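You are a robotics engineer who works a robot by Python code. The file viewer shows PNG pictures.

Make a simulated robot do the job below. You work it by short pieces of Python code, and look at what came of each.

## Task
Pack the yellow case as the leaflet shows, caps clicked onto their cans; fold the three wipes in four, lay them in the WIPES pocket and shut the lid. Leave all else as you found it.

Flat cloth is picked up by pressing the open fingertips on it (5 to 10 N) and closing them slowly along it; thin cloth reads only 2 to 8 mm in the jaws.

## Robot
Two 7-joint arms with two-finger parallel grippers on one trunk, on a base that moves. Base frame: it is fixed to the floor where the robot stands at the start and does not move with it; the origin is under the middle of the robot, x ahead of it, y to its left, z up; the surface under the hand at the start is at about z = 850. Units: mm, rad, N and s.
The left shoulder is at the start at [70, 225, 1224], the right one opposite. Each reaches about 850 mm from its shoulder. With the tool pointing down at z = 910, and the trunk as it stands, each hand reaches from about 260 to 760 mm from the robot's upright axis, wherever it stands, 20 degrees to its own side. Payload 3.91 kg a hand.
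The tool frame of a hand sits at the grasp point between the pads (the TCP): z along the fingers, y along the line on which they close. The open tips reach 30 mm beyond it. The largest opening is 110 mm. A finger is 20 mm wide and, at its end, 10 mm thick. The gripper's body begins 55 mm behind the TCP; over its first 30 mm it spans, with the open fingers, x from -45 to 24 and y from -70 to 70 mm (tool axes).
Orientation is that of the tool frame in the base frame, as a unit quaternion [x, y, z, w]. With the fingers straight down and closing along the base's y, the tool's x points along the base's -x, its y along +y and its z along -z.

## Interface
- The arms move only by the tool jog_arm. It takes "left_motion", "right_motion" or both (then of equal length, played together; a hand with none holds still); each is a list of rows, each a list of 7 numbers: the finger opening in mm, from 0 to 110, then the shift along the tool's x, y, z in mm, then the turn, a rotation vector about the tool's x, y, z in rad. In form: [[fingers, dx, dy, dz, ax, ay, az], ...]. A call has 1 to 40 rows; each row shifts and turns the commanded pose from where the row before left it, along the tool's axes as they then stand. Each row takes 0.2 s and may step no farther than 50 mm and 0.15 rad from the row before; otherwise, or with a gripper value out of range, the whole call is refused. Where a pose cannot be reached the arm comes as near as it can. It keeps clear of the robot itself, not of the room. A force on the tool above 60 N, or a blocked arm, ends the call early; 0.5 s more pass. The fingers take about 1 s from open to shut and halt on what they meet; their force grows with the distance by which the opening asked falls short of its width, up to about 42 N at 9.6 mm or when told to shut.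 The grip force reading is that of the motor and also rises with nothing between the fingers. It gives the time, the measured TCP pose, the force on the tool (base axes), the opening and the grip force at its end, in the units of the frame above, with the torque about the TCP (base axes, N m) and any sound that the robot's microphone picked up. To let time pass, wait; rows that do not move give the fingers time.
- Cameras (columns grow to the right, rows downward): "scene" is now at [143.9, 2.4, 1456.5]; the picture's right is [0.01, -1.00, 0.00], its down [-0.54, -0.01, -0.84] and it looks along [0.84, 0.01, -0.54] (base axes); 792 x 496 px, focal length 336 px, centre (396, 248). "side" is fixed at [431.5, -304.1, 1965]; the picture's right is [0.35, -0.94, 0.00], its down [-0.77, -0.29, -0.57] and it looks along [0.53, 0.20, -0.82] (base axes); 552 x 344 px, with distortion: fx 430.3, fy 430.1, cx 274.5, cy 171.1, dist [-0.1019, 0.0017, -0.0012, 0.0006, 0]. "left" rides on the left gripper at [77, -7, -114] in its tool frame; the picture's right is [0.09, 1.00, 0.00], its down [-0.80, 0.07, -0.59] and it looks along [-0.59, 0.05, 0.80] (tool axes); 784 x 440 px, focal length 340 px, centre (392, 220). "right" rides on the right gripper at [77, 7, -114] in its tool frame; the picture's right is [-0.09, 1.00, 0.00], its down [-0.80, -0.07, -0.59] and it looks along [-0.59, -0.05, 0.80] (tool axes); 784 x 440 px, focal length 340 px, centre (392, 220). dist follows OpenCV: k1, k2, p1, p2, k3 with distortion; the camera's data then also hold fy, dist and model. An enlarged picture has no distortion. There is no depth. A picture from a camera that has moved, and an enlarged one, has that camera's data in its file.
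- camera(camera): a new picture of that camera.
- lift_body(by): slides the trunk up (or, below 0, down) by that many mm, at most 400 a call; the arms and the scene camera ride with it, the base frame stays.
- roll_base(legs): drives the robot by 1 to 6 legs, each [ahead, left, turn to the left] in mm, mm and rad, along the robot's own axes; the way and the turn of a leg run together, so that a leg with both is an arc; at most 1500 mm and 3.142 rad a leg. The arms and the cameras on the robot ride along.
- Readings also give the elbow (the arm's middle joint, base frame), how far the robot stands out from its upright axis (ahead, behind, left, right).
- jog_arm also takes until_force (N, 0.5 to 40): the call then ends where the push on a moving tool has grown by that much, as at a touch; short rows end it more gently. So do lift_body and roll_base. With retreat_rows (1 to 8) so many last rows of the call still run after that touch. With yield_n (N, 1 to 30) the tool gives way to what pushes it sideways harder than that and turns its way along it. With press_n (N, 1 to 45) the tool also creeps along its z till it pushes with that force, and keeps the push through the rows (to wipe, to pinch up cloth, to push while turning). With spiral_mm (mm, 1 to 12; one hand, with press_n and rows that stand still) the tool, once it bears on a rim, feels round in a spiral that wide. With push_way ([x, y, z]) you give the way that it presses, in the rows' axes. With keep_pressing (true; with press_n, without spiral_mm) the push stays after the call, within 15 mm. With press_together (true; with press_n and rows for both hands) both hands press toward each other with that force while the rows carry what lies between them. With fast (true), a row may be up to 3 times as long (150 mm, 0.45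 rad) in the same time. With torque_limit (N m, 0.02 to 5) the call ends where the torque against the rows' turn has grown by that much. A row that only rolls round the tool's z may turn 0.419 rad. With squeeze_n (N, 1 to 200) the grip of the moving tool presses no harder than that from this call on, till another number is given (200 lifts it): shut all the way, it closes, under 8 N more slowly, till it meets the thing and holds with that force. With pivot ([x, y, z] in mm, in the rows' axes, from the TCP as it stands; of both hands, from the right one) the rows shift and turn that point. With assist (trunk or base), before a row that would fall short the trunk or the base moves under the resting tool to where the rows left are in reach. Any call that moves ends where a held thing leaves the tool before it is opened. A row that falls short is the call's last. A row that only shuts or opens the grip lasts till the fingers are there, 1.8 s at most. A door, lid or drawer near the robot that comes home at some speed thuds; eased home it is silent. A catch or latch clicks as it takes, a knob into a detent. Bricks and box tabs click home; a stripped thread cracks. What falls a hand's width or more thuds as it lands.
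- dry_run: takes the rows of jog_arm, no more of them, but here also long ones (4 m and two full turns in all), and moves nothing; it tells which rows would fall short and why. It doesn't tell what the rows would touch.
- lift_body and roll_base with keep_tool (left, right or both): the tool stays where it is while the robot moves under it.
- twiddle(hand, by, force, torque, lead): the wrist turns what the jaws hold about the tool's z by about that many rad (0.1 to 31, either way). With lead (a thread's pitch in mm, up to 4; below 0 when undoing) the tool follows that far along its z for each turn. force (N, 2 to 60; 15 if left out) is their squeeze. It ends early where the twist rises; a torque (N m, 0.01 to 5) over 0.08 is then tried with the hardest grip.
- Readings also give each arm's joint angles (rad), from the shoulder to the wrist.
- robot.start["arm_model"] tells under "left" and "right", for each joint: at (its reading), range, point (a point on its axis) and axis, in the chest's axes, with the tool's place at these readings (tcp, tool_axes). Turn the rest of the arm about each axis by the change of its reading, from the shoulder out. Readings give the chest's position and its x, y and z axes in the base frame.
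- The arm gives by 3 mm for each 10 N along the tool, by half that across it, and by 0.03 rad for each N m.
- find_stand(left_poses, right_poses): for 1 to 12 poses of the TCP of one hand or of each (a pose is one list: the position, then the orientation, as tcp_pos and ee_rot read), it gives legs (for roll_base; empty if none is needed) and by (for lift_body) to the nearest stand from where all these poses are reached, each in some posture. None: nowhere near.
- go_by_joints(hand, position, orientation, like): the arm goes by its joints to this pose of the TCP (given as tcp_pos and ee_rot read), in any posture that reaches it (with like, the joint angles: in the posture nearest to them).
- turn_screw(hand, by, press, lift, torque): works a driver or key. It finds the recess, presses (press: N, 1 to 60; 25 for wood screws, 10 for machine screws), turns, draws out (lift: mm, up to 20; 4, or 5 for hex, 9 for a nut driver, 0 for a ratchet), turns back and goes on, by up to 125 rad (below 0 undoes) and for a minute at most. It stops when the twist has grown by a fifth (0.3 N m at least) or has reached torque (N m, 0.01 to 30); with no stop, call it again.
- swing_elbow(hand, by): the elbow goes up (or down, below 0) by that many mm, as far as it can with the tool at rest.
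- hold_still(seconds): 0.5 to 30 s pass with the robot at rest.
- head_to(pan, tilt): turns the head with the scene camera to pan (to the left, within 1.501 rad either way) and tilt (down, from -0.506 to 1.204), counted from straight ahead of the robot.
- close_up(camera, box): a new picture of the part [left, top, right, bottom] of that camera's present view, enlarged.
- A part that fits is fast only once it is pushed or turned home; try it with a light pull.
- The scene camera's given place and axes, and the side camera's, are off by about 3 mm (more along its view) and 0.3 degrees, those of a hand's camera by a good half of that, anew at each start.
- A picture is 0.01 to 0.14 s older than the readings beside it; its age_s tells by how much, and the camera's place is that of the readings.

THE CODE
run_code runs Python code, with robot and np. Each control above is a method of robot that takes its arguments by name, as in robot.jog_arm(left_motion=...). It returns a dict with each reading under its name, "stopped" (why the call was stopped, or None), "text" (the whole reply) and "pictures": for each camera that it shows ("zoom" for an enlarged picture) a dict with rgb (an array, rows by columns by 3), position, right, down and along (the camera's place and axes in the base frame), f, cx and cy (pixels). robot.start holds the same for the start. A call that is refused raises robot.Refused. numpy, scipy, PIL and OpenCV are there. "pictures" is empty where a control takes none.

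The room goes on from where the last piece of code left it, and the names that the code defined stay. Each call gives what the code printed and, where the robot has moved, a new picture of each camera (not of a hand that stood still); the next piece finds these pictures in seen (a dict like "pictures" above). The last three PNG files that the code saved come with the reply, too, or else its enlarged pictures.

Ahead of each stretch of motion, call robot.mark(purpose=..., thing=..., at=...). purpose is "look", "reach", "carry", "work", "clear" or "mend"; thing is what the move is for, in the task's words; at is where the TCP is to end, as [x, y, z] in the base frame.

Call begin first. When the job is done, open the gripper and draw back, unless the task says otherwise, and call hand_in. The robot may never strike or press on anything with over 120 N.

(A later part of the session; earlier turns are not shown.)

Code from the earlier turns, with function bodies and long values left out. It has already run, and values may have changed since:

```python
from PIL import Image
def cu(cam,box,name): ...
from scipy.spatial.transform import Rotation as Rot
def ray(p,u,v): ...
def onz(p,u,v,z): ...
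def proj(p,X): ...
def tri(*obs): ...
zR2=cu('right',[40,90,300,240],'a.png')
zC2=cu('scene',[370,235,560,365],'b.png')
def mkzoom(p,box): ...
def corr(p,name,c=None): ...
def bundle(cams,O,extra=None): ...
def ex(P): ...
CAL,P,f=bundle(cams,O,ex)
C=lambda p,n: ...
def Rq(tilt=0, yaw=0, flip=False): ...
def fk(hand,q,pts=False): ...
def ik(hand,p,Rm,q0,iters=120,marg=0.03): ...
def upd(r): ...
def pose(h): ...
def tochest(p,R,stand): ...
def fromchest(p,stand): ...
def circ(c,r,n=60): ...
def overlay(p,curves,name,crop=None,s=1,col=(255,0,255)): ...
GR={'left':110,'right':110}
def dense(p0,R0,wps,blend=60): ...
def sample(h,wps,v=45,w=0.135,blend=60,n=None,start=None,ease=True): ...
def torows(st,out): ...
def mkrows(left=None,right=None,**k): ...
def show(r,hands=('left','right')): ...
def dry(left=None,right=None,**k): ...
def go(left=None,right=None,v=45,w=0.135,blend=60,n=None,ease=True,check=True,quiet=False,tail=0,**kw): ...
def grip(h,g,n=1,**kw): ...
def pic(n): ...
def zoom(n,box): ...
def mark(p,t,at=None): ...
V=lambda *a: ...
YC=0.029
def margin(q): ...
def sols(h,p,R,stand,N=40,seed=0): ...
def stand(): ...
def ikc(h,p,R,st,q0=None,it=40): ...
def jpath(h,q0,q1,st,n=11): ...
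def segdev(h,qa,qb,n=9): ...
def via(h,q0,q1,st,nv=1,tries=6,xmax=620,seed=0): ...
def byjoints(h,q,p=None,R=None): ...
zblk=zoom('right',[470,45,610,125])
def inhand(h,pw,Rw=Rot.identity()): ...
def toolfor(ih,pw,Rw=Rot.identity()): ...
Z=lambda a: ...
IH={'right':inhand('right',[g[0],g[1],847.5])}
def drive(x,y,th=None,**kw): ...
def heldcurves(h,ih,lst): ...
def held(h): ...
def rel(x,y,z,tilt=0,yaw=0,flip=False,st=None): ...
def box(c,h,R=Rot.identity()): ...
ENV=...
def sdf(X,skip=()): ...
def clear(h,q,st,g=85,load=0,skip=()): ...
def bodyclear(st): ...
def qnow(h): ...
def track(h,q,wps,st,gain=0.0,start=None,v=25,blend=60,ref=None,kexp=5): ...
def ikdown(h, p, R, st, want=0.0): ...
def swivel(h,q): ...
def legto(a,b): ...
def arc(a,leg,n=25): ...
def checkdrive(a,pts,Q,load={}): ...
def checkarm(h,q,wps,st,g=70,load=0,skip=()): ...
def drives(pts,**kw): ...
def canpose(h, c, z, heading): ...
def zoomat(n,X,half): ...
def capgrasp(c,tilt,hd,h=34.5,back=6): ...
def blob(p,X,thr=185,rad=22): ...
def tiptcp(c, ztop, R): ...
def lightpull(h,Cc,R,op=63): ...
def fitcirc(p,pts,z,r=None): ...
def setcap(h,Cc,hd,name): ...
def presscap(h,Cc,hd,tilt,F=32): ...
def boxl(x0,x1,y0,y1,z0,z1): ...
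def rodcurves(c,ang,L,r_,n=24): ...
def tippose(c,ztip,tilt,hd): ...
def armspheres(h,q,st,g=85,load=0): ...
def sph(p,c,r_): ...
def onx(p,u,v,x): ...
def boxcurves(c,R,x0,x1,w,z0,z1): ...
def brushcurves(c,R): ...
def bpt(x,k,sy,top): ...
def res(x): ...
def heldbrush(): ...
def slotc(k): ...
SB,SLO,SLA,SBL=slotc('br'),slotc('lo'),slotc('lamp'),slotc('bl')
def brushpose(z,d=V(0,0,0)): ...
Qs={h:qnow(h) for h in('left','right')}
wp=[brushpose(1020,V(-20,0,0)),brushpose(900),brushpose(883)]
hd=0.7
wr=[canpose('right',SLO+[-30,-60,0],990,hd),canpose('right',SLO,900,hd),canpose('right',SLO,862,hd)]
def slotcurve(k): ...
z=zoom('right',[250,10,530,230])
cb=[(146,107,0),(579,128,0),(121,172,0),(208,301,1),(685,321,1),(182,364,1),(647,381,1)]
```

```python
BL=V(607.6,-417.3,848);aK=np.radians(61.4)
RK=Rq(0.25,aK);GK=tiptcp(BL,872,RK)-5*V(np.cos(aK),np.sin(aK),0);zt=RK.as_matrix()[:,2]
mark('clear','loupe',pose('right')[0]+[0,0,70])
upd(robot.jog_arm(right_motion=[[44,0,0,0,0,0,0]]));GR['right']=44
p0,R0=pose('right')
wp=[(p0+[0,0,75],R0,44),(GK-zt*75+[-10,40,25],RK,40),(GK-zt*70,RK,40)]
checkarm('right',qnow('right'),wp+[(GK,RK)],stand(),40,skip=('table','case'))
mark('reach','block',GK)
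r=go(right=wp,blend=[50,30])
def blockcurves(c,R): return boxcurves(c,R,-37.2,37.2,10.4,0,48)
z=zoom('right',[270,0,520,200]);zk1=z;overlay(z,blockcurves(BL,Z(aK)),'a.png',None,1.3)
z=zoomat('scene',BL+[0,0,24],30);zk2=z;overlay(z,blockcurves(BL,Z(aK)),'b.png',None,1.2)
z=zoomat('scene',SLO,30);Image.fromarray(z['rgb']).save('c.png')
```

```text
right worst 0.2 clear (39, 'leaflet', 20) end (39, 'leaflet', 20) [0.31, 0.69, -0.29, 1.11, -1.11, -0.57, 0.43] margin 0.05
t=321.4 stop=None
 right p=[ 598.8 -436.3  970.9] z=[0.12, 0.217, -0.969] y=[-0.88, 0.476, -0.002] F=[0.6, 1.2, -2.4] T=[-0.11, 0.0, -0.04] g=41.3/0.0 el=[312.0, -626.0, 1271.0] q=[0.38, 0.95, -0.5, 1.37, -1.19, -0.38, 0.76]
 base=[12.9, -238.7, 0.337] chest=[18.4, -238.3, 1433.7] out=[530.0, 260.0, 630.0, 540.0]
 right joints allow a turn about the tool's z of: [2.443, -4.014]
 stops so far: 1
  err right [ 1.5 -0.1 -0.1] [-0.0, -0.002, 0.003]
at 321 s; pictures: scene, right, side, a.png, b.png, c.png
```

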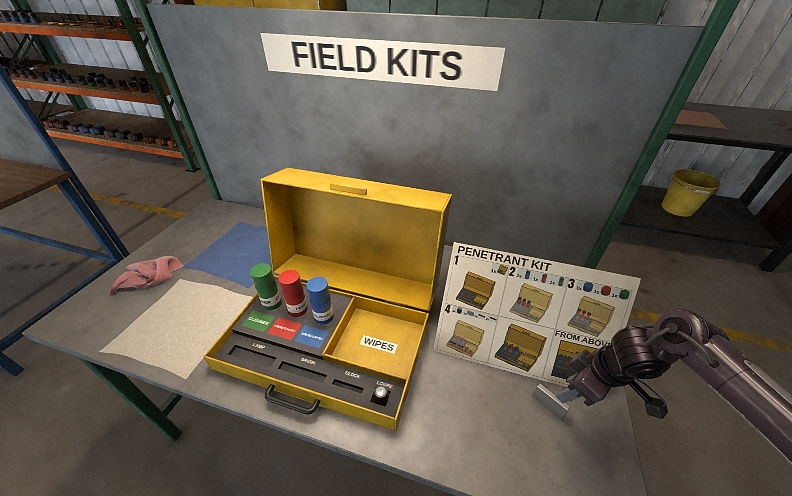

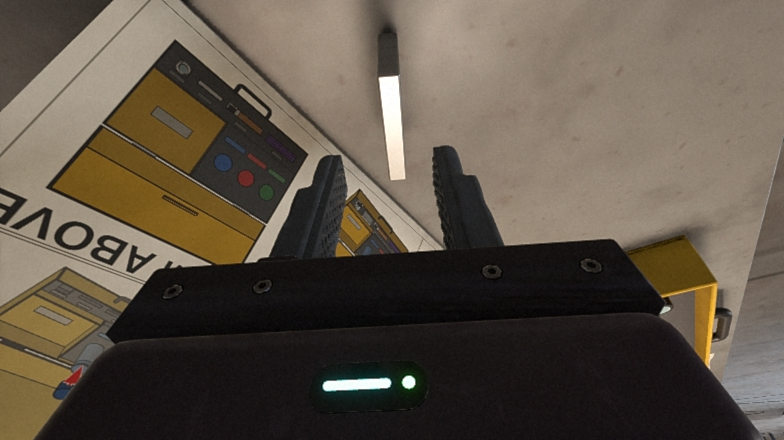

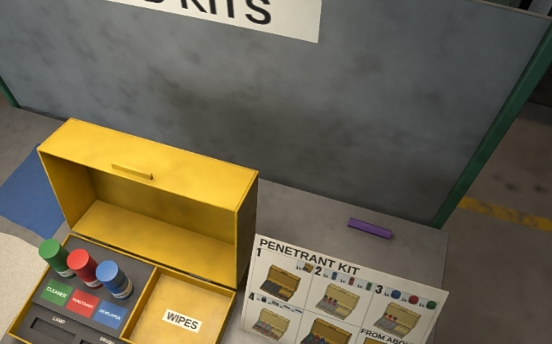

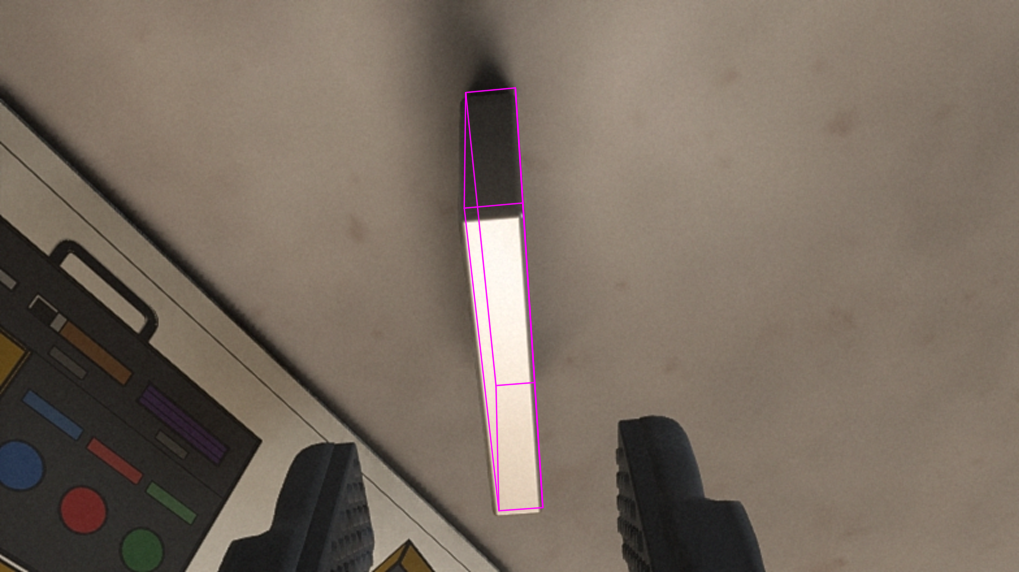

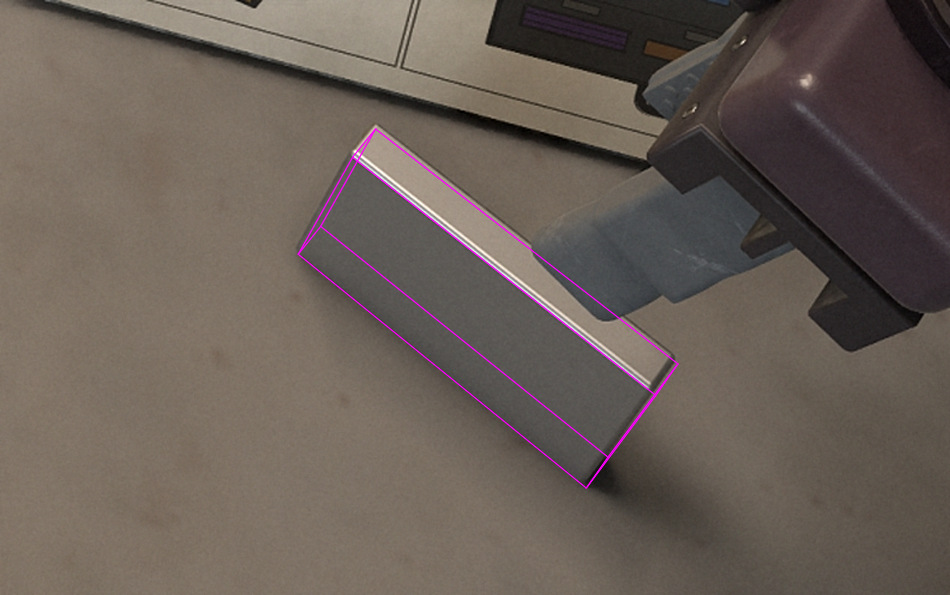

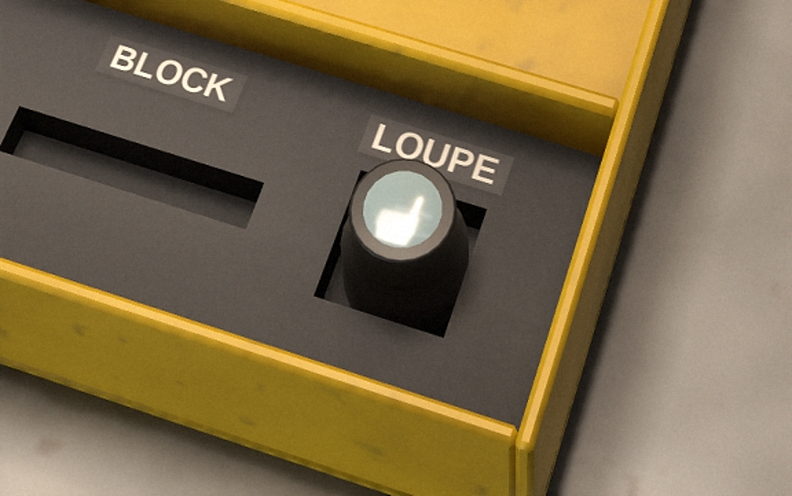

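```python
BL=BL+0.6*V(np.cos(aK),np.sin(aK),0)
def blockcurves(c,R): return boxcurves(c,R,-37,37,10.4,0,50)
r=go(right=[(GK,RK,34)],v=28)
r=grip('right',0,squeeze_n=32)
p0,R0=pose('right');v_,R_=inhand('right',BL,Z(np.arctan2(*R0.as_matrix()[[1,0],2]) if 0 else np.arctan2(-R0.as_matrix()[0,1],R0.as_matrix()[1,1])));print(v_);v_[1]=0;IH['right']=(v_,R_)
def blockpose(z,d=V(0,0,0)): return toolfor(IH['right'],V(SBL[0],SBL[1],z)+d,Z(YC+np.pi/2))
mark('carry','block',blockpose(864)[0])
wp=[(p0+[-10,0,100],R0,0),blockpose(950,V(0,-30,0)),blockpose(915),blockpose(886)]
checkarm('right',qnow('right'),wp+[blockpose(864)],stand(),12,skip=('table','case'))
r=go(right=wp,blend=[60,30,10],tail=1)
print(held('right')[0],held('right')[1].as_rotvec().round(3).tolist())
cc=blockcurves(*held('right'))+slotcurve('bl')
z=zoom('right',[290,20,490,220]);z['rgb']=np.clip(z['rgb']*1.5,0,255).astype(np.uint8);overlay(z,cc,'a.png',[200,0,600,440],2)
overlay(zoomat('scene',SBL+[0,0,15],22),cc,'b.png',None,1.3)
```

```text
t=322.6 stop=None
 right p=[ 604.8 -420.4  902.4] z=[0.115, 0.223, -0.968] y=[-0.878, 0.479, 0.006] F=[-0.3, -0.3, 0.9] T=[0.01, 0.06, 0.26] g=34.5/0.0 el=[320.0, -593.0, 1244.0] q=[0.41, 0.81, -0.59, 1.14, -1.04, -0.39, 0.6]
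 base=[12.9, -238.7, 0.337] chest=[18.3, -238.1, 1433.7] out=[540.0, 260.0, 630.0, 510.0]
 right joints allow a turn about the tool's z of: [6.283, -4.538]
 stops so far: 1
  err right [-0.8  0.6 -0.8] [0.006, 0.004, -0.0]
t=324.2 stop=None
 right p=[ 605.3 -420.3  902.8] z=[0.114, 0.216, -0.97] y=[-0.879, 0.478, 0.003] F=[0.4, -0.5, -1.0] T=[0.13, 0.2, 0.23] g=11.6/25.8 el=[321.0, -592.0, 1244.0] q=[0.42, 0.81, -0.59, 1.14, -1.04, -0.4, 0.6]
 base=[12.9, -238.7, 0.337] chest=[18.4, -238.0, 1433.7] out=[540.0, 260.0, 630.0, 510.0]
 right joints allow a turn about the tool's z of: [6.283, -4.538]
 stops so far: 1
[ 9.2 -0.7 54.2]
  right worst 0.2 clear (64, 'leaflet', 20) end (113, 'cans', 12) [0.89, -0.21, -1.05, 0.47, -0.93, -0.59, 0.49] margin 0.07
t=328.3 stop=None
 right p=[485.6  37.3 941.6] z=[-0.003, 0.247, -0.969] y=[-1.0, -0.024, -0.003] F=[0.8, 0.3, -1.7] T=[-0.08, 0.25, 0.03] g=11.6/25.8 el=[364.0, -287.0, 1271.0] q=[0.96, -0.15, -1.21, 0.6, -1.02, -0.5, 0.71]
 base=[12.9, -238.7, 0.337] chest=[18.3, -234.8, 1434.0] out=[590.0, 260.0, 640.0, 280.0]
 right joints allow a turn about the tool's z of: [2.269, -4.712]
 stops so far: 1
  err right [1.  0.1 0.8] [0.003, -0.006, -0.005]
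[485.7  41.8 886.8] [-0.002, -0.007, 1.595]
at 328 s; pictures: scene, right, side, a.png, b.png
```

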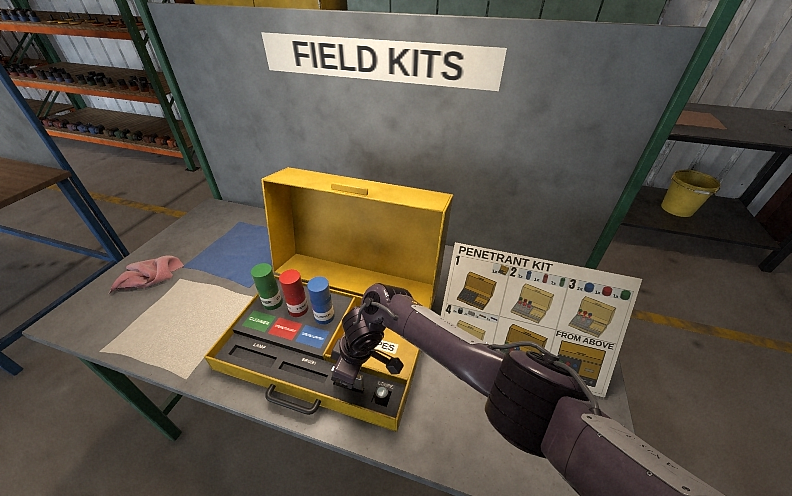

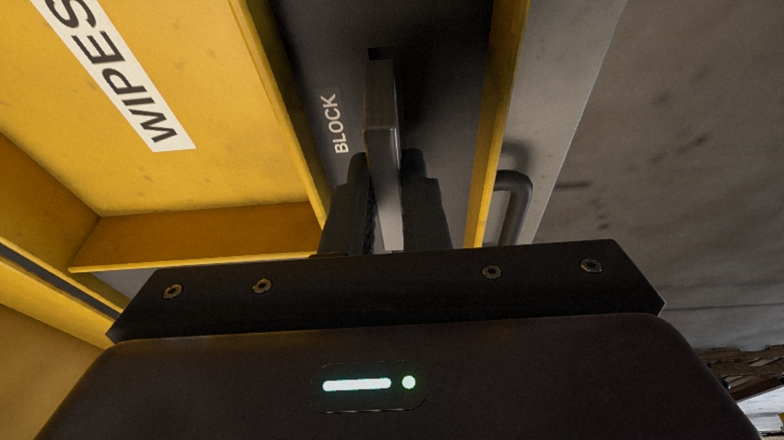

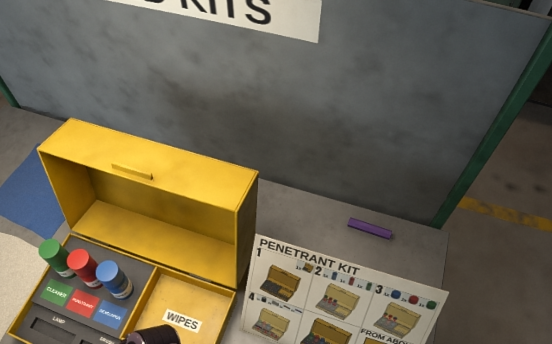

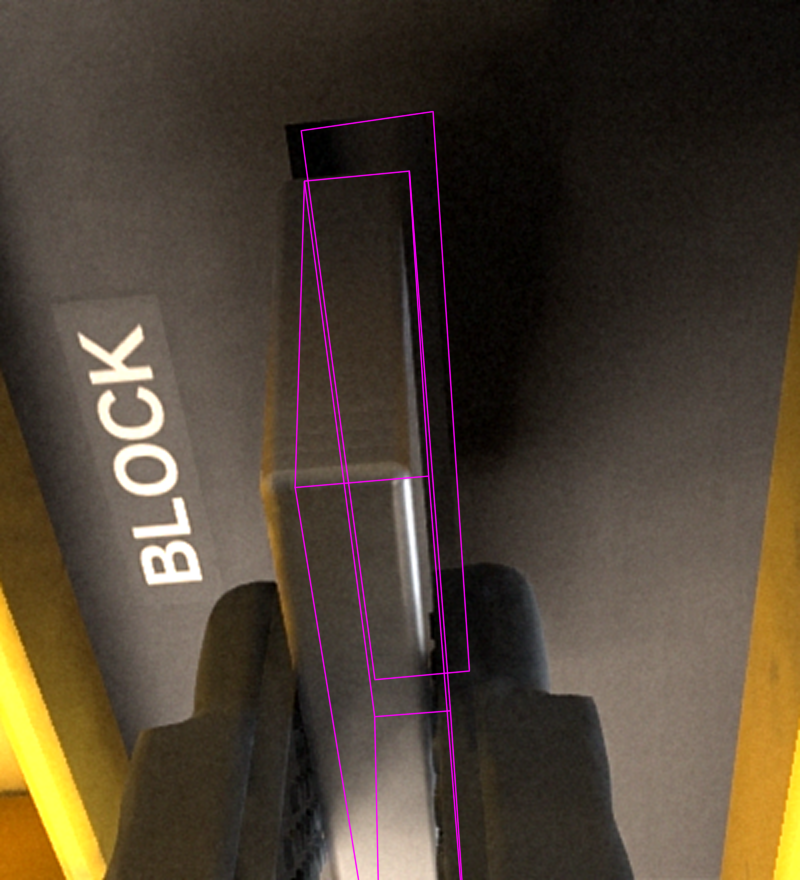

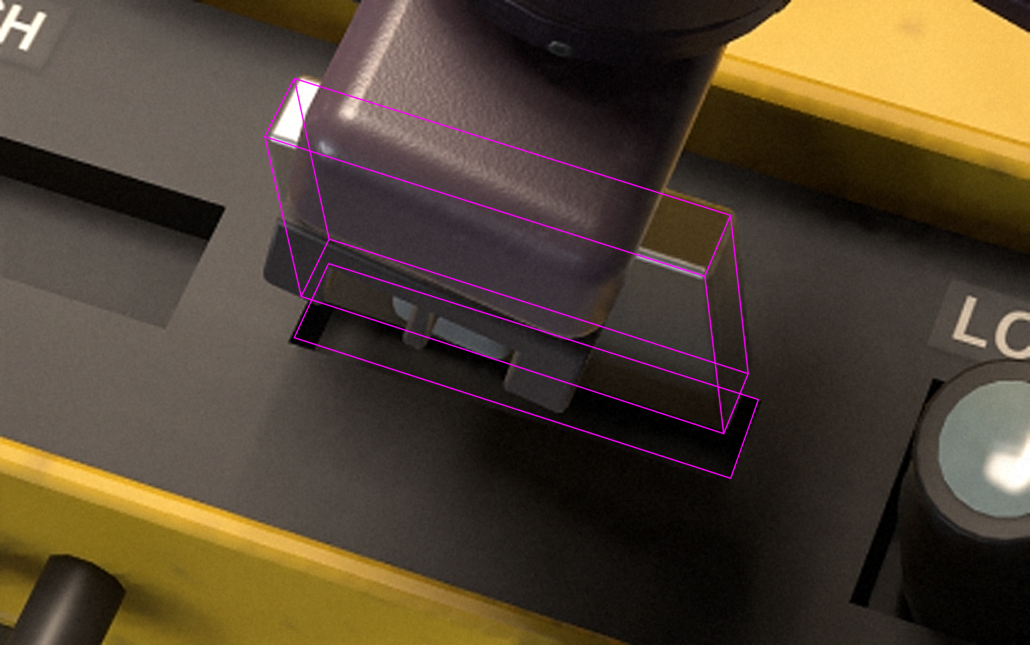

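```python
d=V(-0.5,0,0)
r=go(right=[blockpose(883,d)],v=3,tail=1,quiet=True);print(held('right')[0])
r=go(right=[blockpose(859,d)],v=6,until_force=7,ease=False)
print(held('right')[0])
```

```text
[483.1  41.8 883.2]
t=331.1 stop=stopped in row 5 (right hand): the force on the tool changed by as much as was asked; the commanded pose now lies on the row's line, as far along as the tool got
 right p=[484.5  37.8 918.5] z=[-0.009, 0.244, -0.97] y=[-1.0, -0.03, 0.002] F=[0.8, 0.4, -2.9] T=[-0.22, 0.23, 0.1] g=11.6/25.7 el=[354.0, -272.0, 1271.0] q=[0.95, -0.21, -1.23, 0.46, -0.95, -0.46, 0.63]
 base=[12.9, -238.7, 0.337] chest=[18.7, -234.4, 1433.9] out=[590.0, 260.0, 640.0, 290.0]
 right joints allow a turn about the tool's z of: [2.094, -4.712]
 stops so far: 1
 stopped in row 5 (right hand): the force on the tool changed by as much as was asked; the commanded pose now lies on the row's line, as far along as the tool got
  err right [0.4 0.6 4.7] [0.0, -0.001, 0.001]
[484.3  42.1 863.7]
at 331 s; pictures: scene, right, side
```

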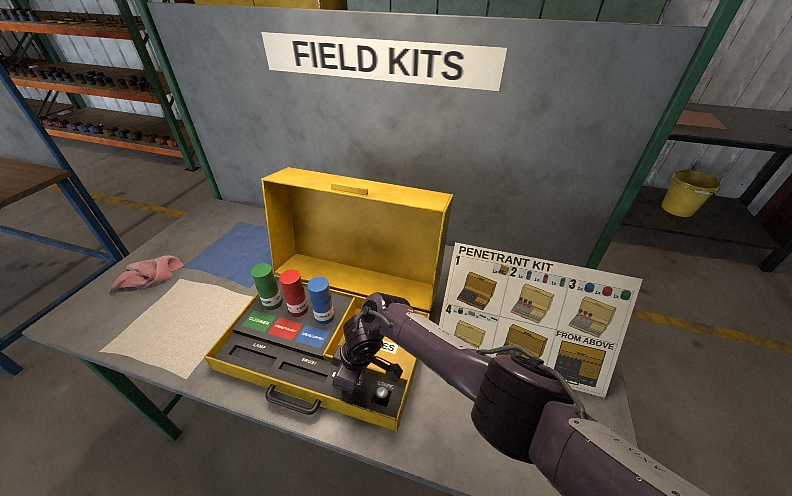

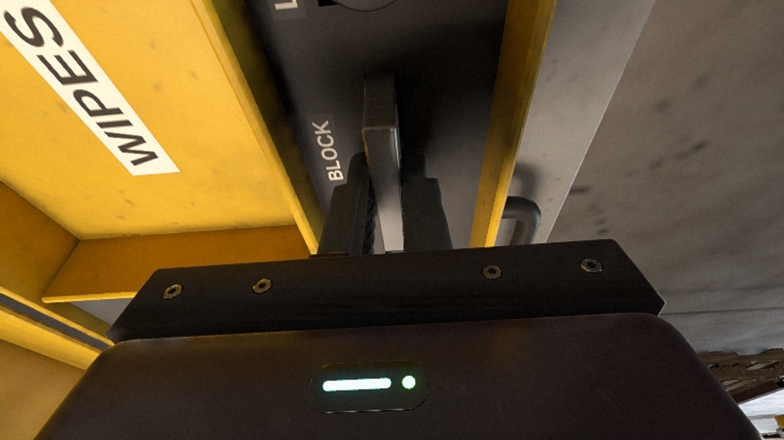

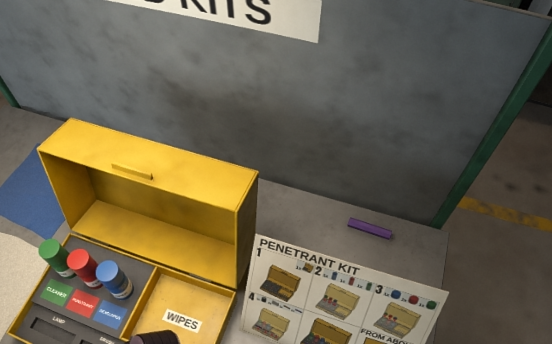

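```python
mark('clear','block',rel(330,-380,1060)[0])
upd(robot.jog_arm(right_motion=[[28,0,0,0,0,0,0]]));GR['right']=28
p0,R0=pose('right')
wp=[(p0+[0,-8,70],R0,28),rel(400,-330,1050,0.4,-0.3)+(60,)]
checkarm('right',qnow('right'),wp,stand(),28,skip=('table','case'))
r=go(right=wp,blend=50)
def camcurves(h,a=18,b=18,back=38,front=3):
    p=robot.camera(camera=h)['pictures'][h];B=np.array([p['right'],p['down'],p['along']]).T
    return [p['position']+cv@B.T for cv in boxl(-a,a,-b,b,-back,front)]
cc=camcurves('right');z=zoomat('scene',cc[0][0],55);z['rgb']=np.clip(z['rgb']*1.6,0,255).astype(np.uint8);overlay(z,cc,'a.png',None,1.2)
```

```text
right worst 0.1 clear (114, 'cans', 12) end (217, 'leaflet', 20) [0.2, 1.34, -0.63, 2.14, -1.02, -0.71, 2.31] margin 0.18
t=335.9 stop=None
 right p=[ 499.  -418.4 1048.8] z=[0.39, 0.02, -0.921] y=[-0.042, 0.999, 0.004] F=[0.5, 1.2, -1.9] T=[-0.2, 0.04, -0.08] g=59.5/0.0 el=[279.0, -691.0, 1356.0] q=[0.18, 1.33, -0.6, 2.15, -1.02, -0.72, 2.31]
 base=[12.9, -238.7, 0.337] chest=[17.6, -238.3, 1433.6] out=[430.0, 260.0, 630.0, 590.0]
 right joints allow a turn about the tool's z of: [0.698, -5.236]
 stops so far: 1
  err right [-0.5 -0.5 -1.2] [0.004, -0.001, 0.005]
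at 336 s; pictures: scene, right, side, a.png
```

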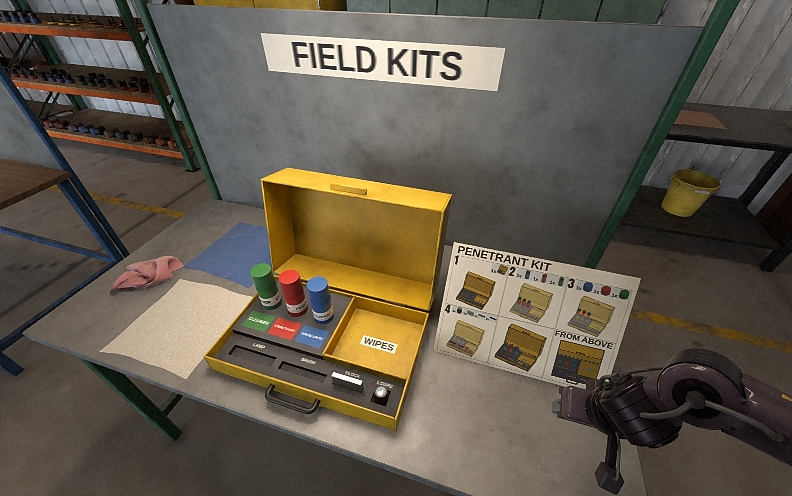

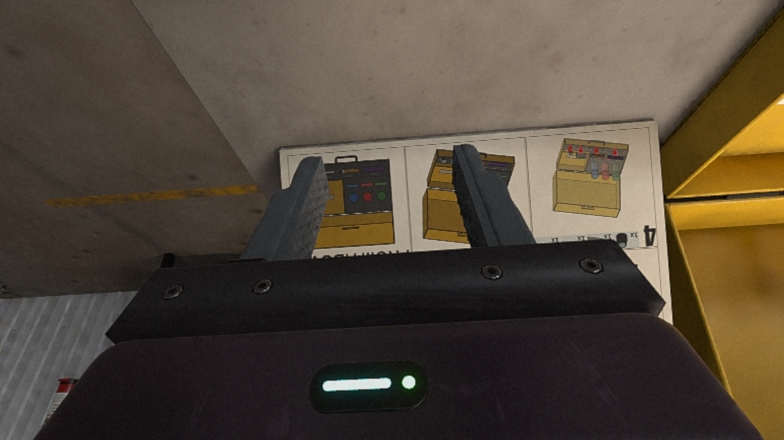

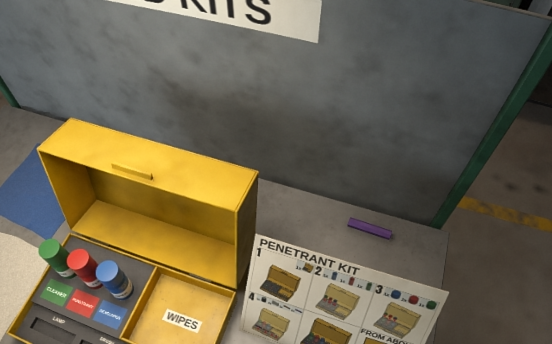

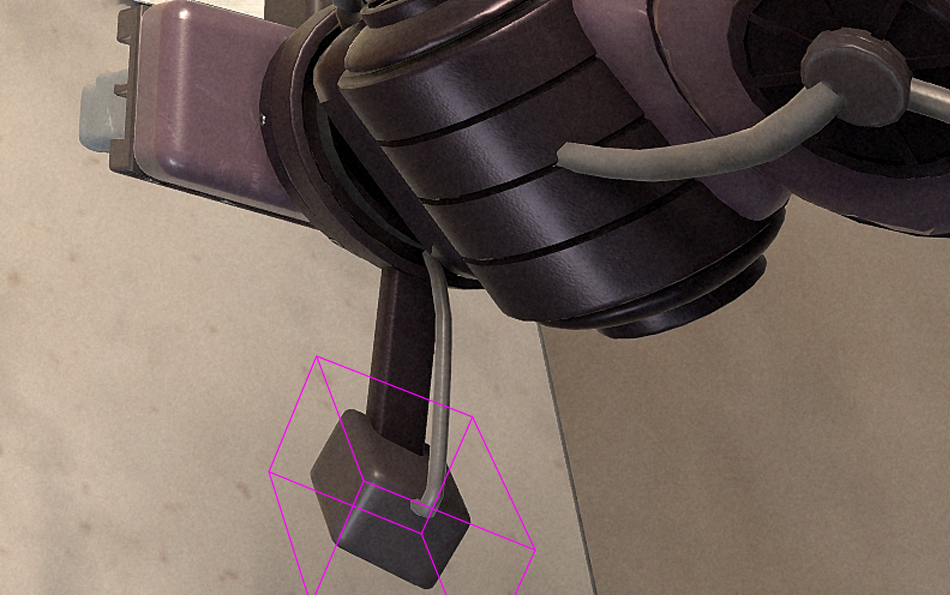

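```python
def brushpose(z,d=V(0,0,0),pitch=0.06): return toolfor(IH['left'],V(SB[0],SB[1],z)+d,Z(YC-np.pi/2)*Rot.from_euler('y',-pitch))
print(np.round(brushpose(900)[1].as_matrix()[:,2],3).tolist())
mark('carry','brush',brushpose(880)[0])
wp=[brushpose(1010,V(-15,0,0)),brushpose(940),brushpose(899)]
r=go(left=wp,blend=[80,20],tail=1)
print(held('left')[0],held('left')[1].as_rotvec().round(3).tolist())
cc=heldbrush()+slotcurve('br')
zq1=zoomat('scene',SB+[0,0,10],28);overlay(zq1,cc,'a.png',None,1.3)
zq2=zoomat('side',SB+[0,40,10],24);overlay(zq2,cc,'b.png',None,1.8)
z=zoom('left',[290,60,490,240]);z['rgb']=np.clip(z['rgb']*1.3,0,255).astype(np.uint8);overlay(z,cc,'c.png',None,1.3)
```

```text
[-0.02, 0.674, -0.738]
t=340.8 stop=None
 left p=[481.4 134.5 923.1] z=[-0.015, 0.676, -0.737] y=[-1.0, -0.024, -0.002] F=[-0.3, -0.9, -3.0] T=[0.45, 0.26, -0.01] g=19.4/16.2 el=[159.0, 102.0, 1198.0] q=[0.62, 0.22, -1.07, 0.98, 0.09, -1.54, 1.98]
 base=[12.9, -238.7, 0.337] chest=[20.1, -239.0, 1434.5] out=[610.0, 260.0, 350.0, 590.0]
 left joints allow a turn about the tool's z of: [6.283, -2.094]
 stops so far: 1
  err left [0.1 0.5 0.5] [0.002, -0.0, -0.007]
[480.7 163.8 899.6] [-0.045, -0.046, -1.548]
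at 341 s; pictures: scene, left, side, a.png, b.png, c.png
```

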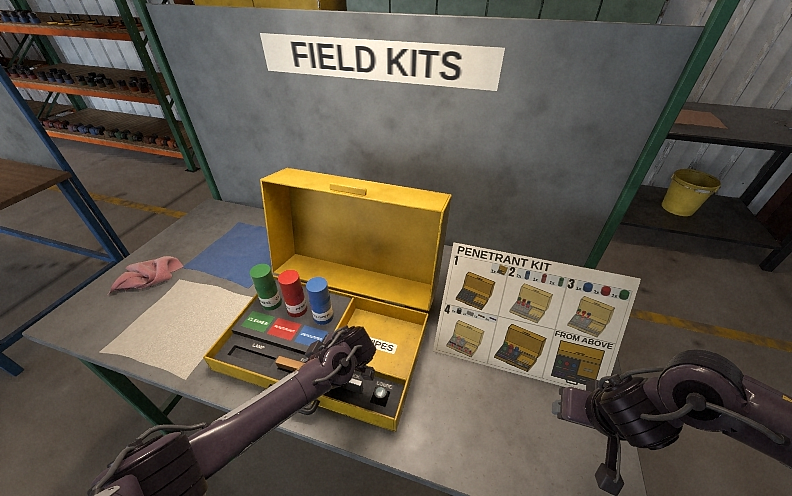

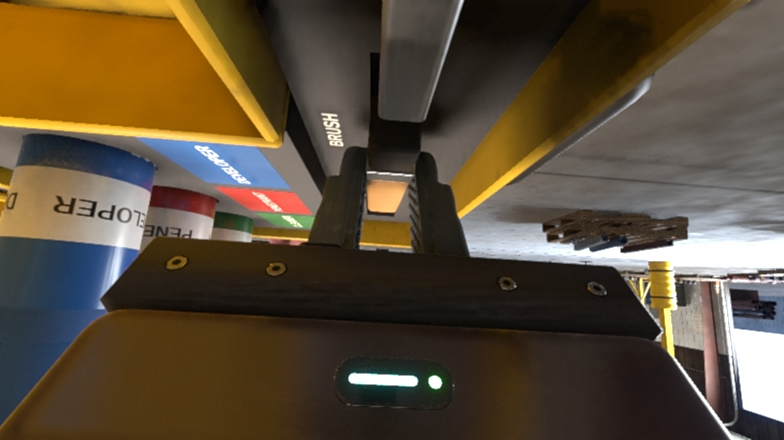

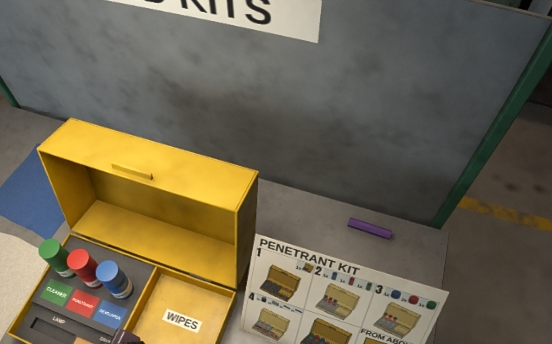

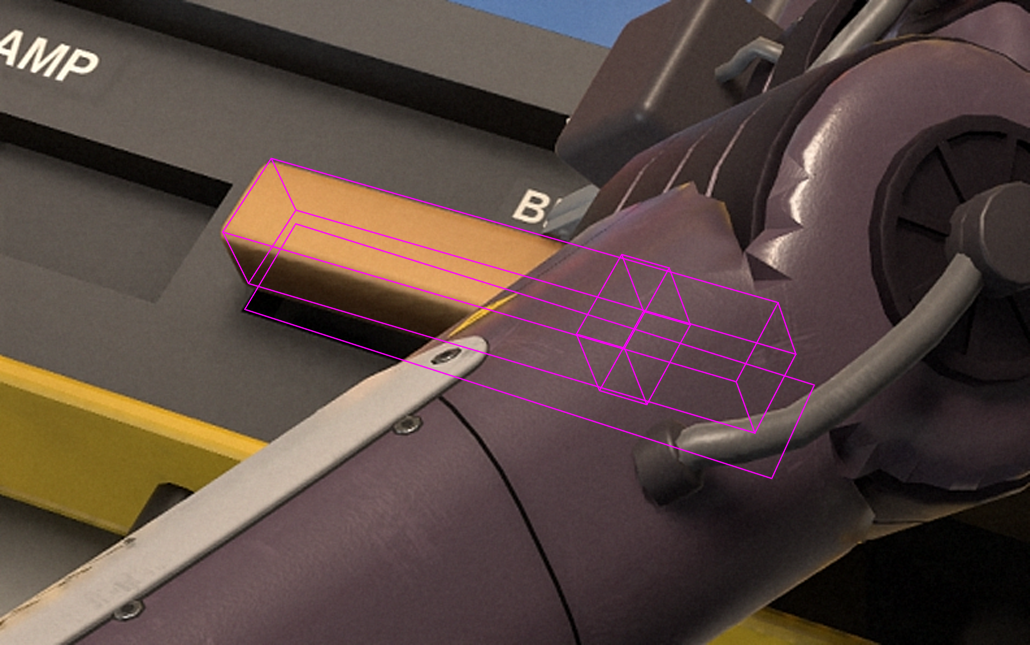

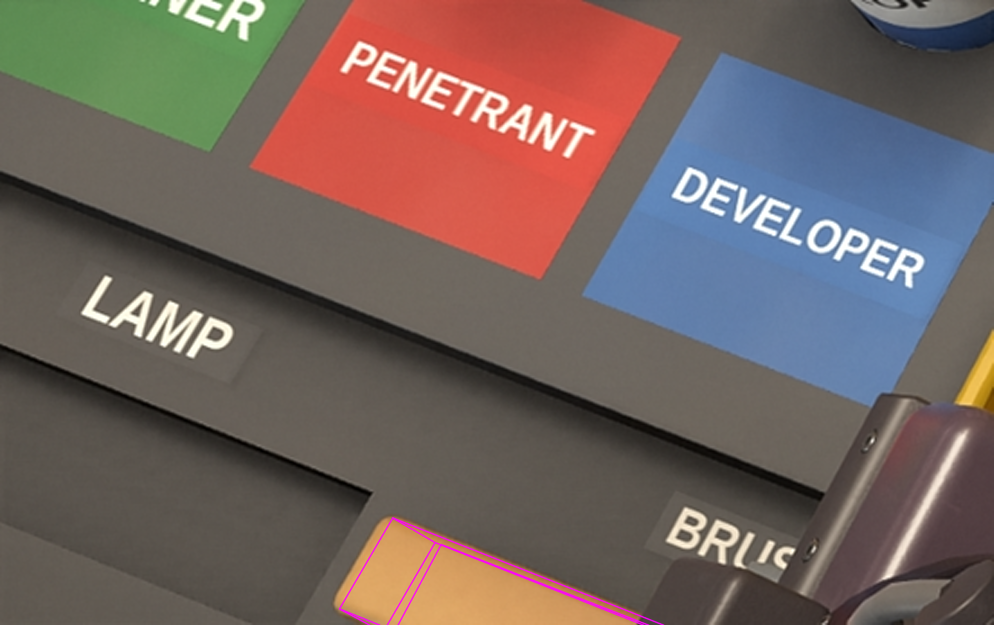

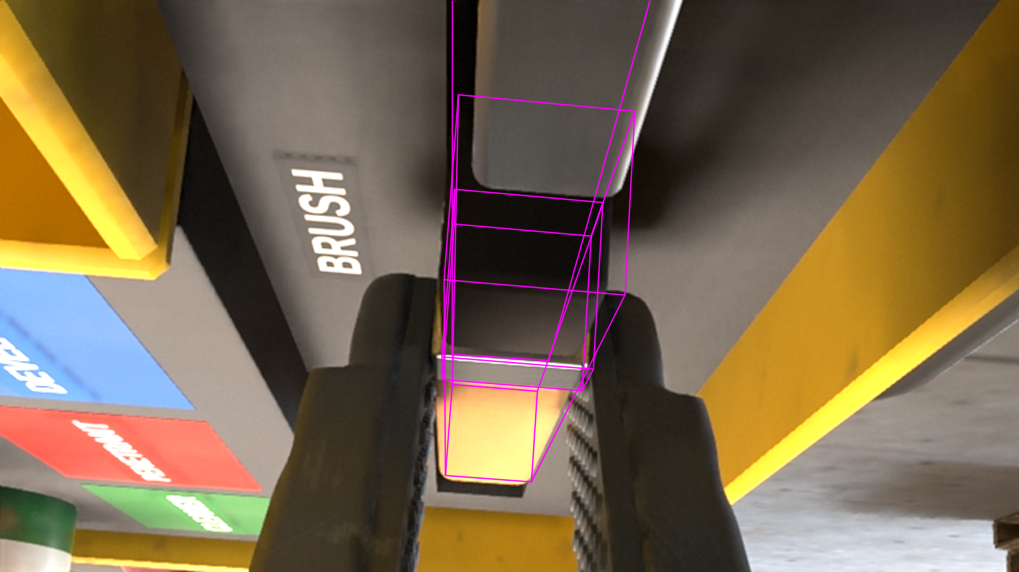

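```python
import inspect
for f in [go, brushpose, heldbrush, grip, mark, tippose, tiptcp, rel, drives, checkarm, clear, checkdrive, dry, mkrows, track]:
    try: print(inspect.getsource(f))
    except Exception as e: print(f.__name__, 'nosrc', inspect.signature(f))
print(pose('left'), stand())
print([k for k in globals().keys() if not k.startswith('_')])
```

```text
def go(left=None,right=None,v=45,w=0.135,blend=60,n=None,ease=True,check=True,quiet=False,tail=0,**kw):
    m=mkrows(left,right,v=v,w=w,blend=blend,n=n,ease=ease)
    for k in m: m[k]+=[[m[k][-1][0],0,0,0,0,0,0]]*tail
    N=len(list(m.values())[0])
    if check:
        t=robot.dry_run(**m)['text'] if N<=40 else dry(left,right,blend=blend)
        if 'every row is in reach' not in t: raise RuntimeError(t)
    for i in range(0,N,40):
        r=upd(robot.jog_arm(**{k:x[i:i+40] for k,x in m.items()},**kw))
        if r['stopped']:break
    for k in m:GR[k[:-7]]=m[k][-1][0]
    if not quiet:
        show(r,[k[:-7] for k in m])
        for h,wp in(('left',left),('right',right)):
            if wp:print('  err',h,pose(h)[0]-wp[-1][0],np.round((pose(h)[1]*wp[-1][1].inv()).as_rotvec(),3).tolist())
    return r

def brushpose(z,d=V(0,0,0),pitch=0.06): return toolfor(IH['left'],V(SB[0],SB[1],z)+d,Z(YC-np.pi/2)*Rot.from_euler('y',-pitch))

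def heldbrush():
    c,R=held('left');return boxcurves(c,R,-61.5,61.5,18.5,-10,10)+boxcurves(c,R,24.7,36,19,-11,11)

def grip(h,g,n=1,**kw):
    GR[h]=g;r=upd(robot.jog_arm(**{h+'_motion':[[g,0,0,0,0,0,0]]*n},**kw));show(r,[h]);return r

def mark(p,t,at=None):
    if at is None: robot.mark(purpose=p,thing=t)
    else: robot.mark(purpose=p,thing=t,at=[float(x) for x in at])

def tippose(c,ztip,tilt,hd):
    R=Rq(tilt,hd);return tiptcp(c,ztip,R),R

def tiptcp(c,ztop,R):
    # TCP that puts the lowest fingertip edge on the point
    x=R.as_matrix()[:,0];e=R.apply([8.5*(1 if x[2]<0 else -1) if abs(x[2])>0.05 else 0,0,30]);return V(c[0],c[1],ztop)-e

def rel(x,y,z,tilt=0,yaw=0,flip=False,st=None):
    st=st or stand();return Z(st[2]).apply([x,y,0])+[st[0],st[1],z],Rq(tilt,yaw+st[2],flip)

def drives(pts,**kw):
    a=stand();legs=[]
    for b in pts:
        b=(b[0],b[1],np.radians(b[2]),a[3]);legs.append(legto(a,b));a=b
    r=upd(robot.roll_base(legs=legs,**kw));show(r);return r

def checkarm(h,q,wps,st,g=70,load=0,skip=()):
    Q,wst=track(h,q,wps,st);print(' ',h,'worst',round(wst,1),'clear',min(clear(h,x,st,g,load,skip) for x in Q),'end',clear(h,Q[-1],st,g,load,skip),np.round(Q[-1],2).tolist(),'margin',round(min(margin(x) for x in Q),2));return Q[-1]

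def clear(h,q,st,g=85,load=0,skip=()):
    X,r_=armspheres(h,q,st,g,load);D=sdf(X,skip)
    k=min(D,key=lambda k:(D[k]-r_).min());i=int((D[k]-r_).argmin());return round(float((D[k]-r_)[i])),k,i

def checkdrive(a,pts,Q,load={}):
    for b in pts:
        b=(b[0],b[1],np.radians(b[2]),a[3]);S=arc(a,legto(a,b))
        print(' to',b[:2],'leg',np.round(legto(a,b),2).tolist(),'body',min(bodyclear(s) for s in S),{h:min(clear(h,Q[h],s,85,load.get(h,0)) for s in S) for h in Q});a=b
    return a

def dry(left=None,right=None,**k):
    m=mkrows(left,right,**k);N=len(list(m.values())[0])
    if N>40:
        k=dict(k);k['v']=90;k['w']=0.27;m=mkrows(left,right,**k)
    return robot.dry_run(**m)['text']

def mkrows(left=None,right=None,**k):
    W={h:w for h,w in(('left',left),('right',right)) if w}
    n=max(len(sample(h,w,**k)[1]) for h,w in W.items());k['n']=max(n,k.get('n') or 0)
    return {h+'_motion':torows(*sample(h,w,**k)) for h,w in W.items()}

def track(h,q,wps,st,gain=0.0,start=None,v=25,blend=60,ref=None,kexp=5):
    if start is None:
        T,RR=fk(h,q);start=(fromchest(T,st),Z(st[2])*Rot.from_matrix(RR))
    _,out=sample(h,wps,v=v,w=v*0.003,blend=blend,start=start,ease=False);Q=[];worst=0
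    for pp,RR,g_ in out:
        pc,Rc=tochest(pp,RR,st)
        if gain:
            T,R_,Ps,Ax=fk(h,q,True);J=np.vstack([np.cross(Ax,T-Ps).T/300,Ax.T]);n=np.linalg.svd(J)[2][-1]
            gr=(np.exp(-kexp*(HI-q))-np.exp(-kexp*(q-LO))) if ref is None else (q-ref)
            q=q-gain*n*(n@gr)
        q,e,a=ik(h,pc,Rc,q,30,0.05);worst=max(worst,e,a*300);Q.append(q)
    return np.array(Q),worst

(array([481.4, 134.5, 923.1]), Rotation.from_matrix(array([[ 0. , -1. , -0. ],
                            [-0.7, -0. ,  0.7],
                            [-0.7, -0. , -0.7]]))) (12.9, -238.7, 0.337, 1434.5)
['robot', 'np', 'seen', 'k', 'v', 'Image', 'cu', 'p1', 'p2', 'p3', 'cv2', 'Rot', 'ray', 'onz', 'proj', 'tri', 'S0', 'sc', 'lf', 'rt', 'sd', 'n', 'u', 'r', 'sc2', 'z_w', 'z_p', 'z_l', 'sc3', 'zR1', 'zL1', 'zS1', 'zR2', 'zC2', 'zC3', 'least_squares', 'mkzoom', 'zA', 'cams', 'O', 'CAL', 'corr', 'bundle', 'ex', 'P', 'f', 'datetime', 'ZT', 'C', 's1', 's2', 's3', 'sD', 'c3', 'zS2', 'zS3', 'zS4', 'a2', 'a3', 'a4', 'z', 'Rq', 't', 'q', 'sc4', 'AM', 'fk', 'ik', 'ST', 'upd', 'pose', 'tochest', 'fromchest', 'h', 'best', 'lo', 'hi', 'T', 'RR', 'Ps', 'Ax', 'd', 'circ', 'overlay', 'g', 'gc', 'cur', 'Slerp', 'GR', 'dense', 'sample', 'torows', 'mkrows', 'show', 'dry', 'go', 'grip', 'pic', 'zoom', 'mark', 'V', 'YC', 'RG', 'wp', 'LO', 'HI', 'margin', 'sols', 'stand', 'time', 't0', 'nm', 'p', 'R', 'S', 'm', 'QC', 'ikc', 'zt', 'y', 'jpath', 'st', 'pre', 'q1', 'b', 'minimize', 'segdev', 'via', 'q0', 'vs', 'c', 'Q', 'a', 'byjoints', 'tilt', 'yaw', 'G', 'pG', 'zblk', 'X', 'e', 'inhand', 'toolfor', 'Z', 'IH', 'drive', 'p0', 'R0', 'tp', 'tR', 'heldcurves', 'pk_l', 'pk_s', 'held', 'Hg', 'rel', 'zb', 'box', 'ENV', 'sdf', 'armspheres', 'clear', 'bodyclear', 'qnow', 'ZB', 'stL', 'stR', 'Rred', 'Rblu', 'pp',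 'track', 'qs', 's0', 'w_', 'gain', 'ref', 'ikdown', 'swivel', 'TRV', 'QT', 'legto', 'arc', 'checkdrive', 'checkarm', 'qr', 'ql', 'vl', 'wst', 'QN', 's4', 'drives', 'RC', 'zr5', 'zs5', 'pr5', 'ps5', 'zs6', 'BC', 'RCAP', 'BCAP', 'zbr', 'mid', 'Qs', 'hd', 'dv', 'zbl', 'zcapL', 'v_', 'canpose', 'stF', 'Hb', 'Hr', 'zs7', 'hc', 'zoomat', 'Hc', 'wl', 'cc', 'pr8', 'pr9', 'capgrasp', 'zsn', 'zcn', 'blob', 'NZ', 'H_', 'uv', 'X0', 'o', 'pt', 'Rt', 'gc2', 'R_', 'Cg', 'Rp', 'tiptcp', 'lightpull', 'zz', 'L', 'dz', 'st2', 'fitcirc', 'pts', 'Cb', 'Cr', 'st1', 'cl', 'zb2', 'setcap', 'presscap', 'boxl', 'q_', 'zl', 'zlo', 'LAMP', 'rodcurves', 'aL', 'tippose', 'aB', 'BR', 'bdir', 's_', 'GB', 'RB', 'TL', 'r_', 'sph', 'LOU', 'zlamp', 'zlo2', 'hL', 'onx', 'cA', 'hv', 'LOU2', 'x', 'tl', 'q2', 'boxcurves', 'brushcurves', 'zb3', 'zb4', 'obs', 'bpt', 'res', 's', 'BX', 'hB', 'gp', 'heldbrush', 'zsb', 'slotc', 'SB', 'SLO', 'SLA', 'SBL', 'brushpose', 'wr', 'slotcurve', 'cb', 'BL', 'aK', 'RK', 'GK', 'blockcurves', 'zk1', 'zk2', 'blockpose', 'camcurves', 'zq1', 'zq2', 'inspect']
at 341 s; pictures: none, as the robot has not moved
```

```python
print(ENV)
c,R=held('left');print(c,SB)
d=V(0,-0.3,0)
tp=brushpose(877,d);print(tp[0], pose('left')[0])
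mark('carry','brush',tp[0])
r=go(left=[tp],v=6,until_force=6,ease=False)
print(held('left')[0])
```

```text
{'table': (array([742., 195., 830.]), array([372., 795.,  18.]), array([[ 1., -0.,  0.],
       [ 0.,  1.,  0.],
       [ 0.,  0.,  1.]])), 'board': (array([1143.,  203.,  900.]), array([ 28., 787., 900.]), array([[ 1., -0.,  0.],
       [ 0.,  1.,  0.],
       [ 0.,  0.,  1.]])), 'leaflet': (array([ 748., -333.,  980.]), array([  8., 213., 152.]), array([[ 0.9, -0. ,  0.5],
       [ 0. ,  1. ,  0. ],
       [-0.5, -0. ,  0.9]])), 'lid': (array([ 825.,  162., 1043.]), array([ 63., 249., 152.]), array([[ 1. , -0. ,  0.2],
       [ 0. ,  1. ,  0. ],
       [-0.2,  0. ,  1. ]])), 'case': (array([580., 156., 878.]), array([150., 249.,  30.]), array([[ 1., -0.,  0.],
       [ 0.,  1.,  0.],
       [ 0.,  0.,  1.]])), 'legR': (array([ 755., -550.,  250.]), array([345.,  24., 250.]), array([[ 1., -0.,  0.],
       [ 0.,  1.,  0.],
       [ 0.,  0.,  1.]])), 'post': (array([1148., -549.,  900.]), array([ 21.,  21., 900.]), array([[ 1., -0.,  0.],
       [ 0.,  1.,  0.],
       [ 0.,  0.,  1.]])), 'cans': (array([635., 268., 945.]), array([ 27., 110.,  85.]), array([[ 1., -0.,  0.],
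       [ 0.,  1.,  0.],
       [ 0.,  0.,  1.]]))}
[480.7 163.8 899.6] [480.4 163.2 878.3]
[481.3 133.7 900.6] [481.4 134.5 923.1]
t=342.3 stop=stopped in row 4 (left hand): the force on the tool changed by as much as was asked; the commanded pose now lies on the row's line, as far along as the tool got
 left p=[481.9 133.7 908.9] z=[-0.022, 0.675, -0.738] y=[-0.999, -0.033, -0.001] F=[-0.4, -0.6, -1.9] T=[0.28, 0.02, -0.06] g=19.4/16.2 el=[165.0, 92.0, 1198.0] q=[0.62, 0.19, -1.08, 0.91, 0.1, -1.51, 1.99]
 base=[12.9, -238.7, 0.337] chest=[20.3, -238.9, 1434.4] out=[610.0, 260.0, 340.0, 590.0]
 left joints allow a turn about the tool's z of: [6.283, -2.094]
 stops so far: 1
 stopped in row 4 (left hand): the force on the tool changed by as much as was asked; the commanded pose now lies on the row's line, as far along as the tool got
  err left [0.6 0.  8.3] [0.001, 0.001, 0.003]
[480.9 162.9 885.3]
at 342 s; pictures: scene, left, side
```

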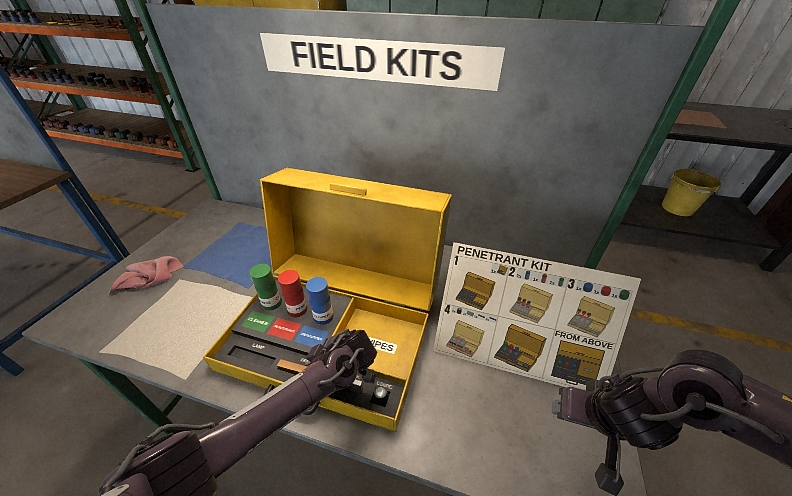

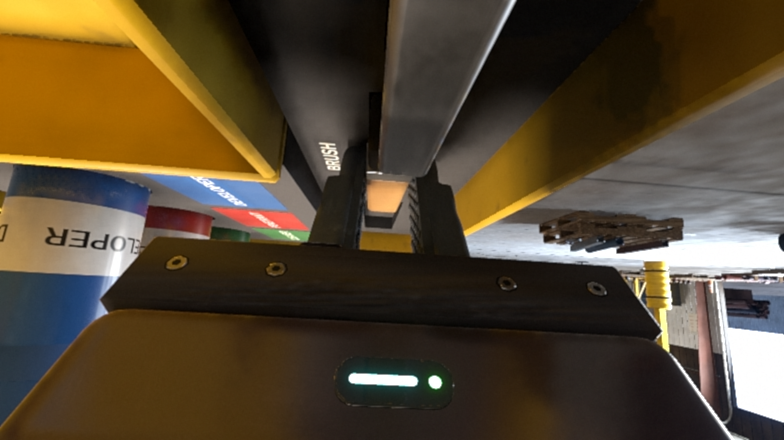

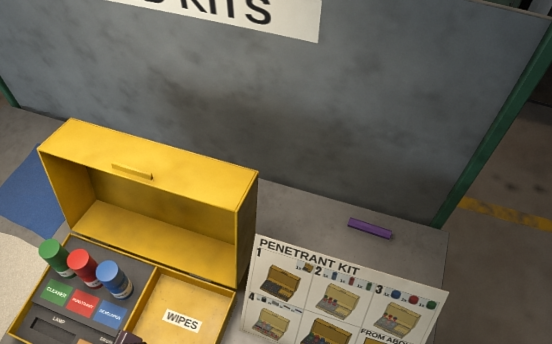

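```python
z1=zoomat('scene',V(480,140,890),40)
overlay(z1,heldbrush()+[slotcurve('SB')] if False else heldbrush(),'a.png')
z2=zoom('left',[280,60,500,260])
Image.fromarray(z2['rgb']).save('b.png')
Image.fromarray(z1['rgb']).save('c.png')
p,R=pose('left')
for s in (-1,1):
    for x in (-8.5,8.5): print(p+R.apply([x,s*14,30]))
print(p+R.apply([77,-7,-114]))
```

```text
[495.  160.7 892.5]
[495.4 148.1 881. ]
[467.  159.7 892.5]
[467.5 147.2 881. ]
[493.3   0.2 941. ]
at 342 s; pictures: a.png, b.png, c.png
```

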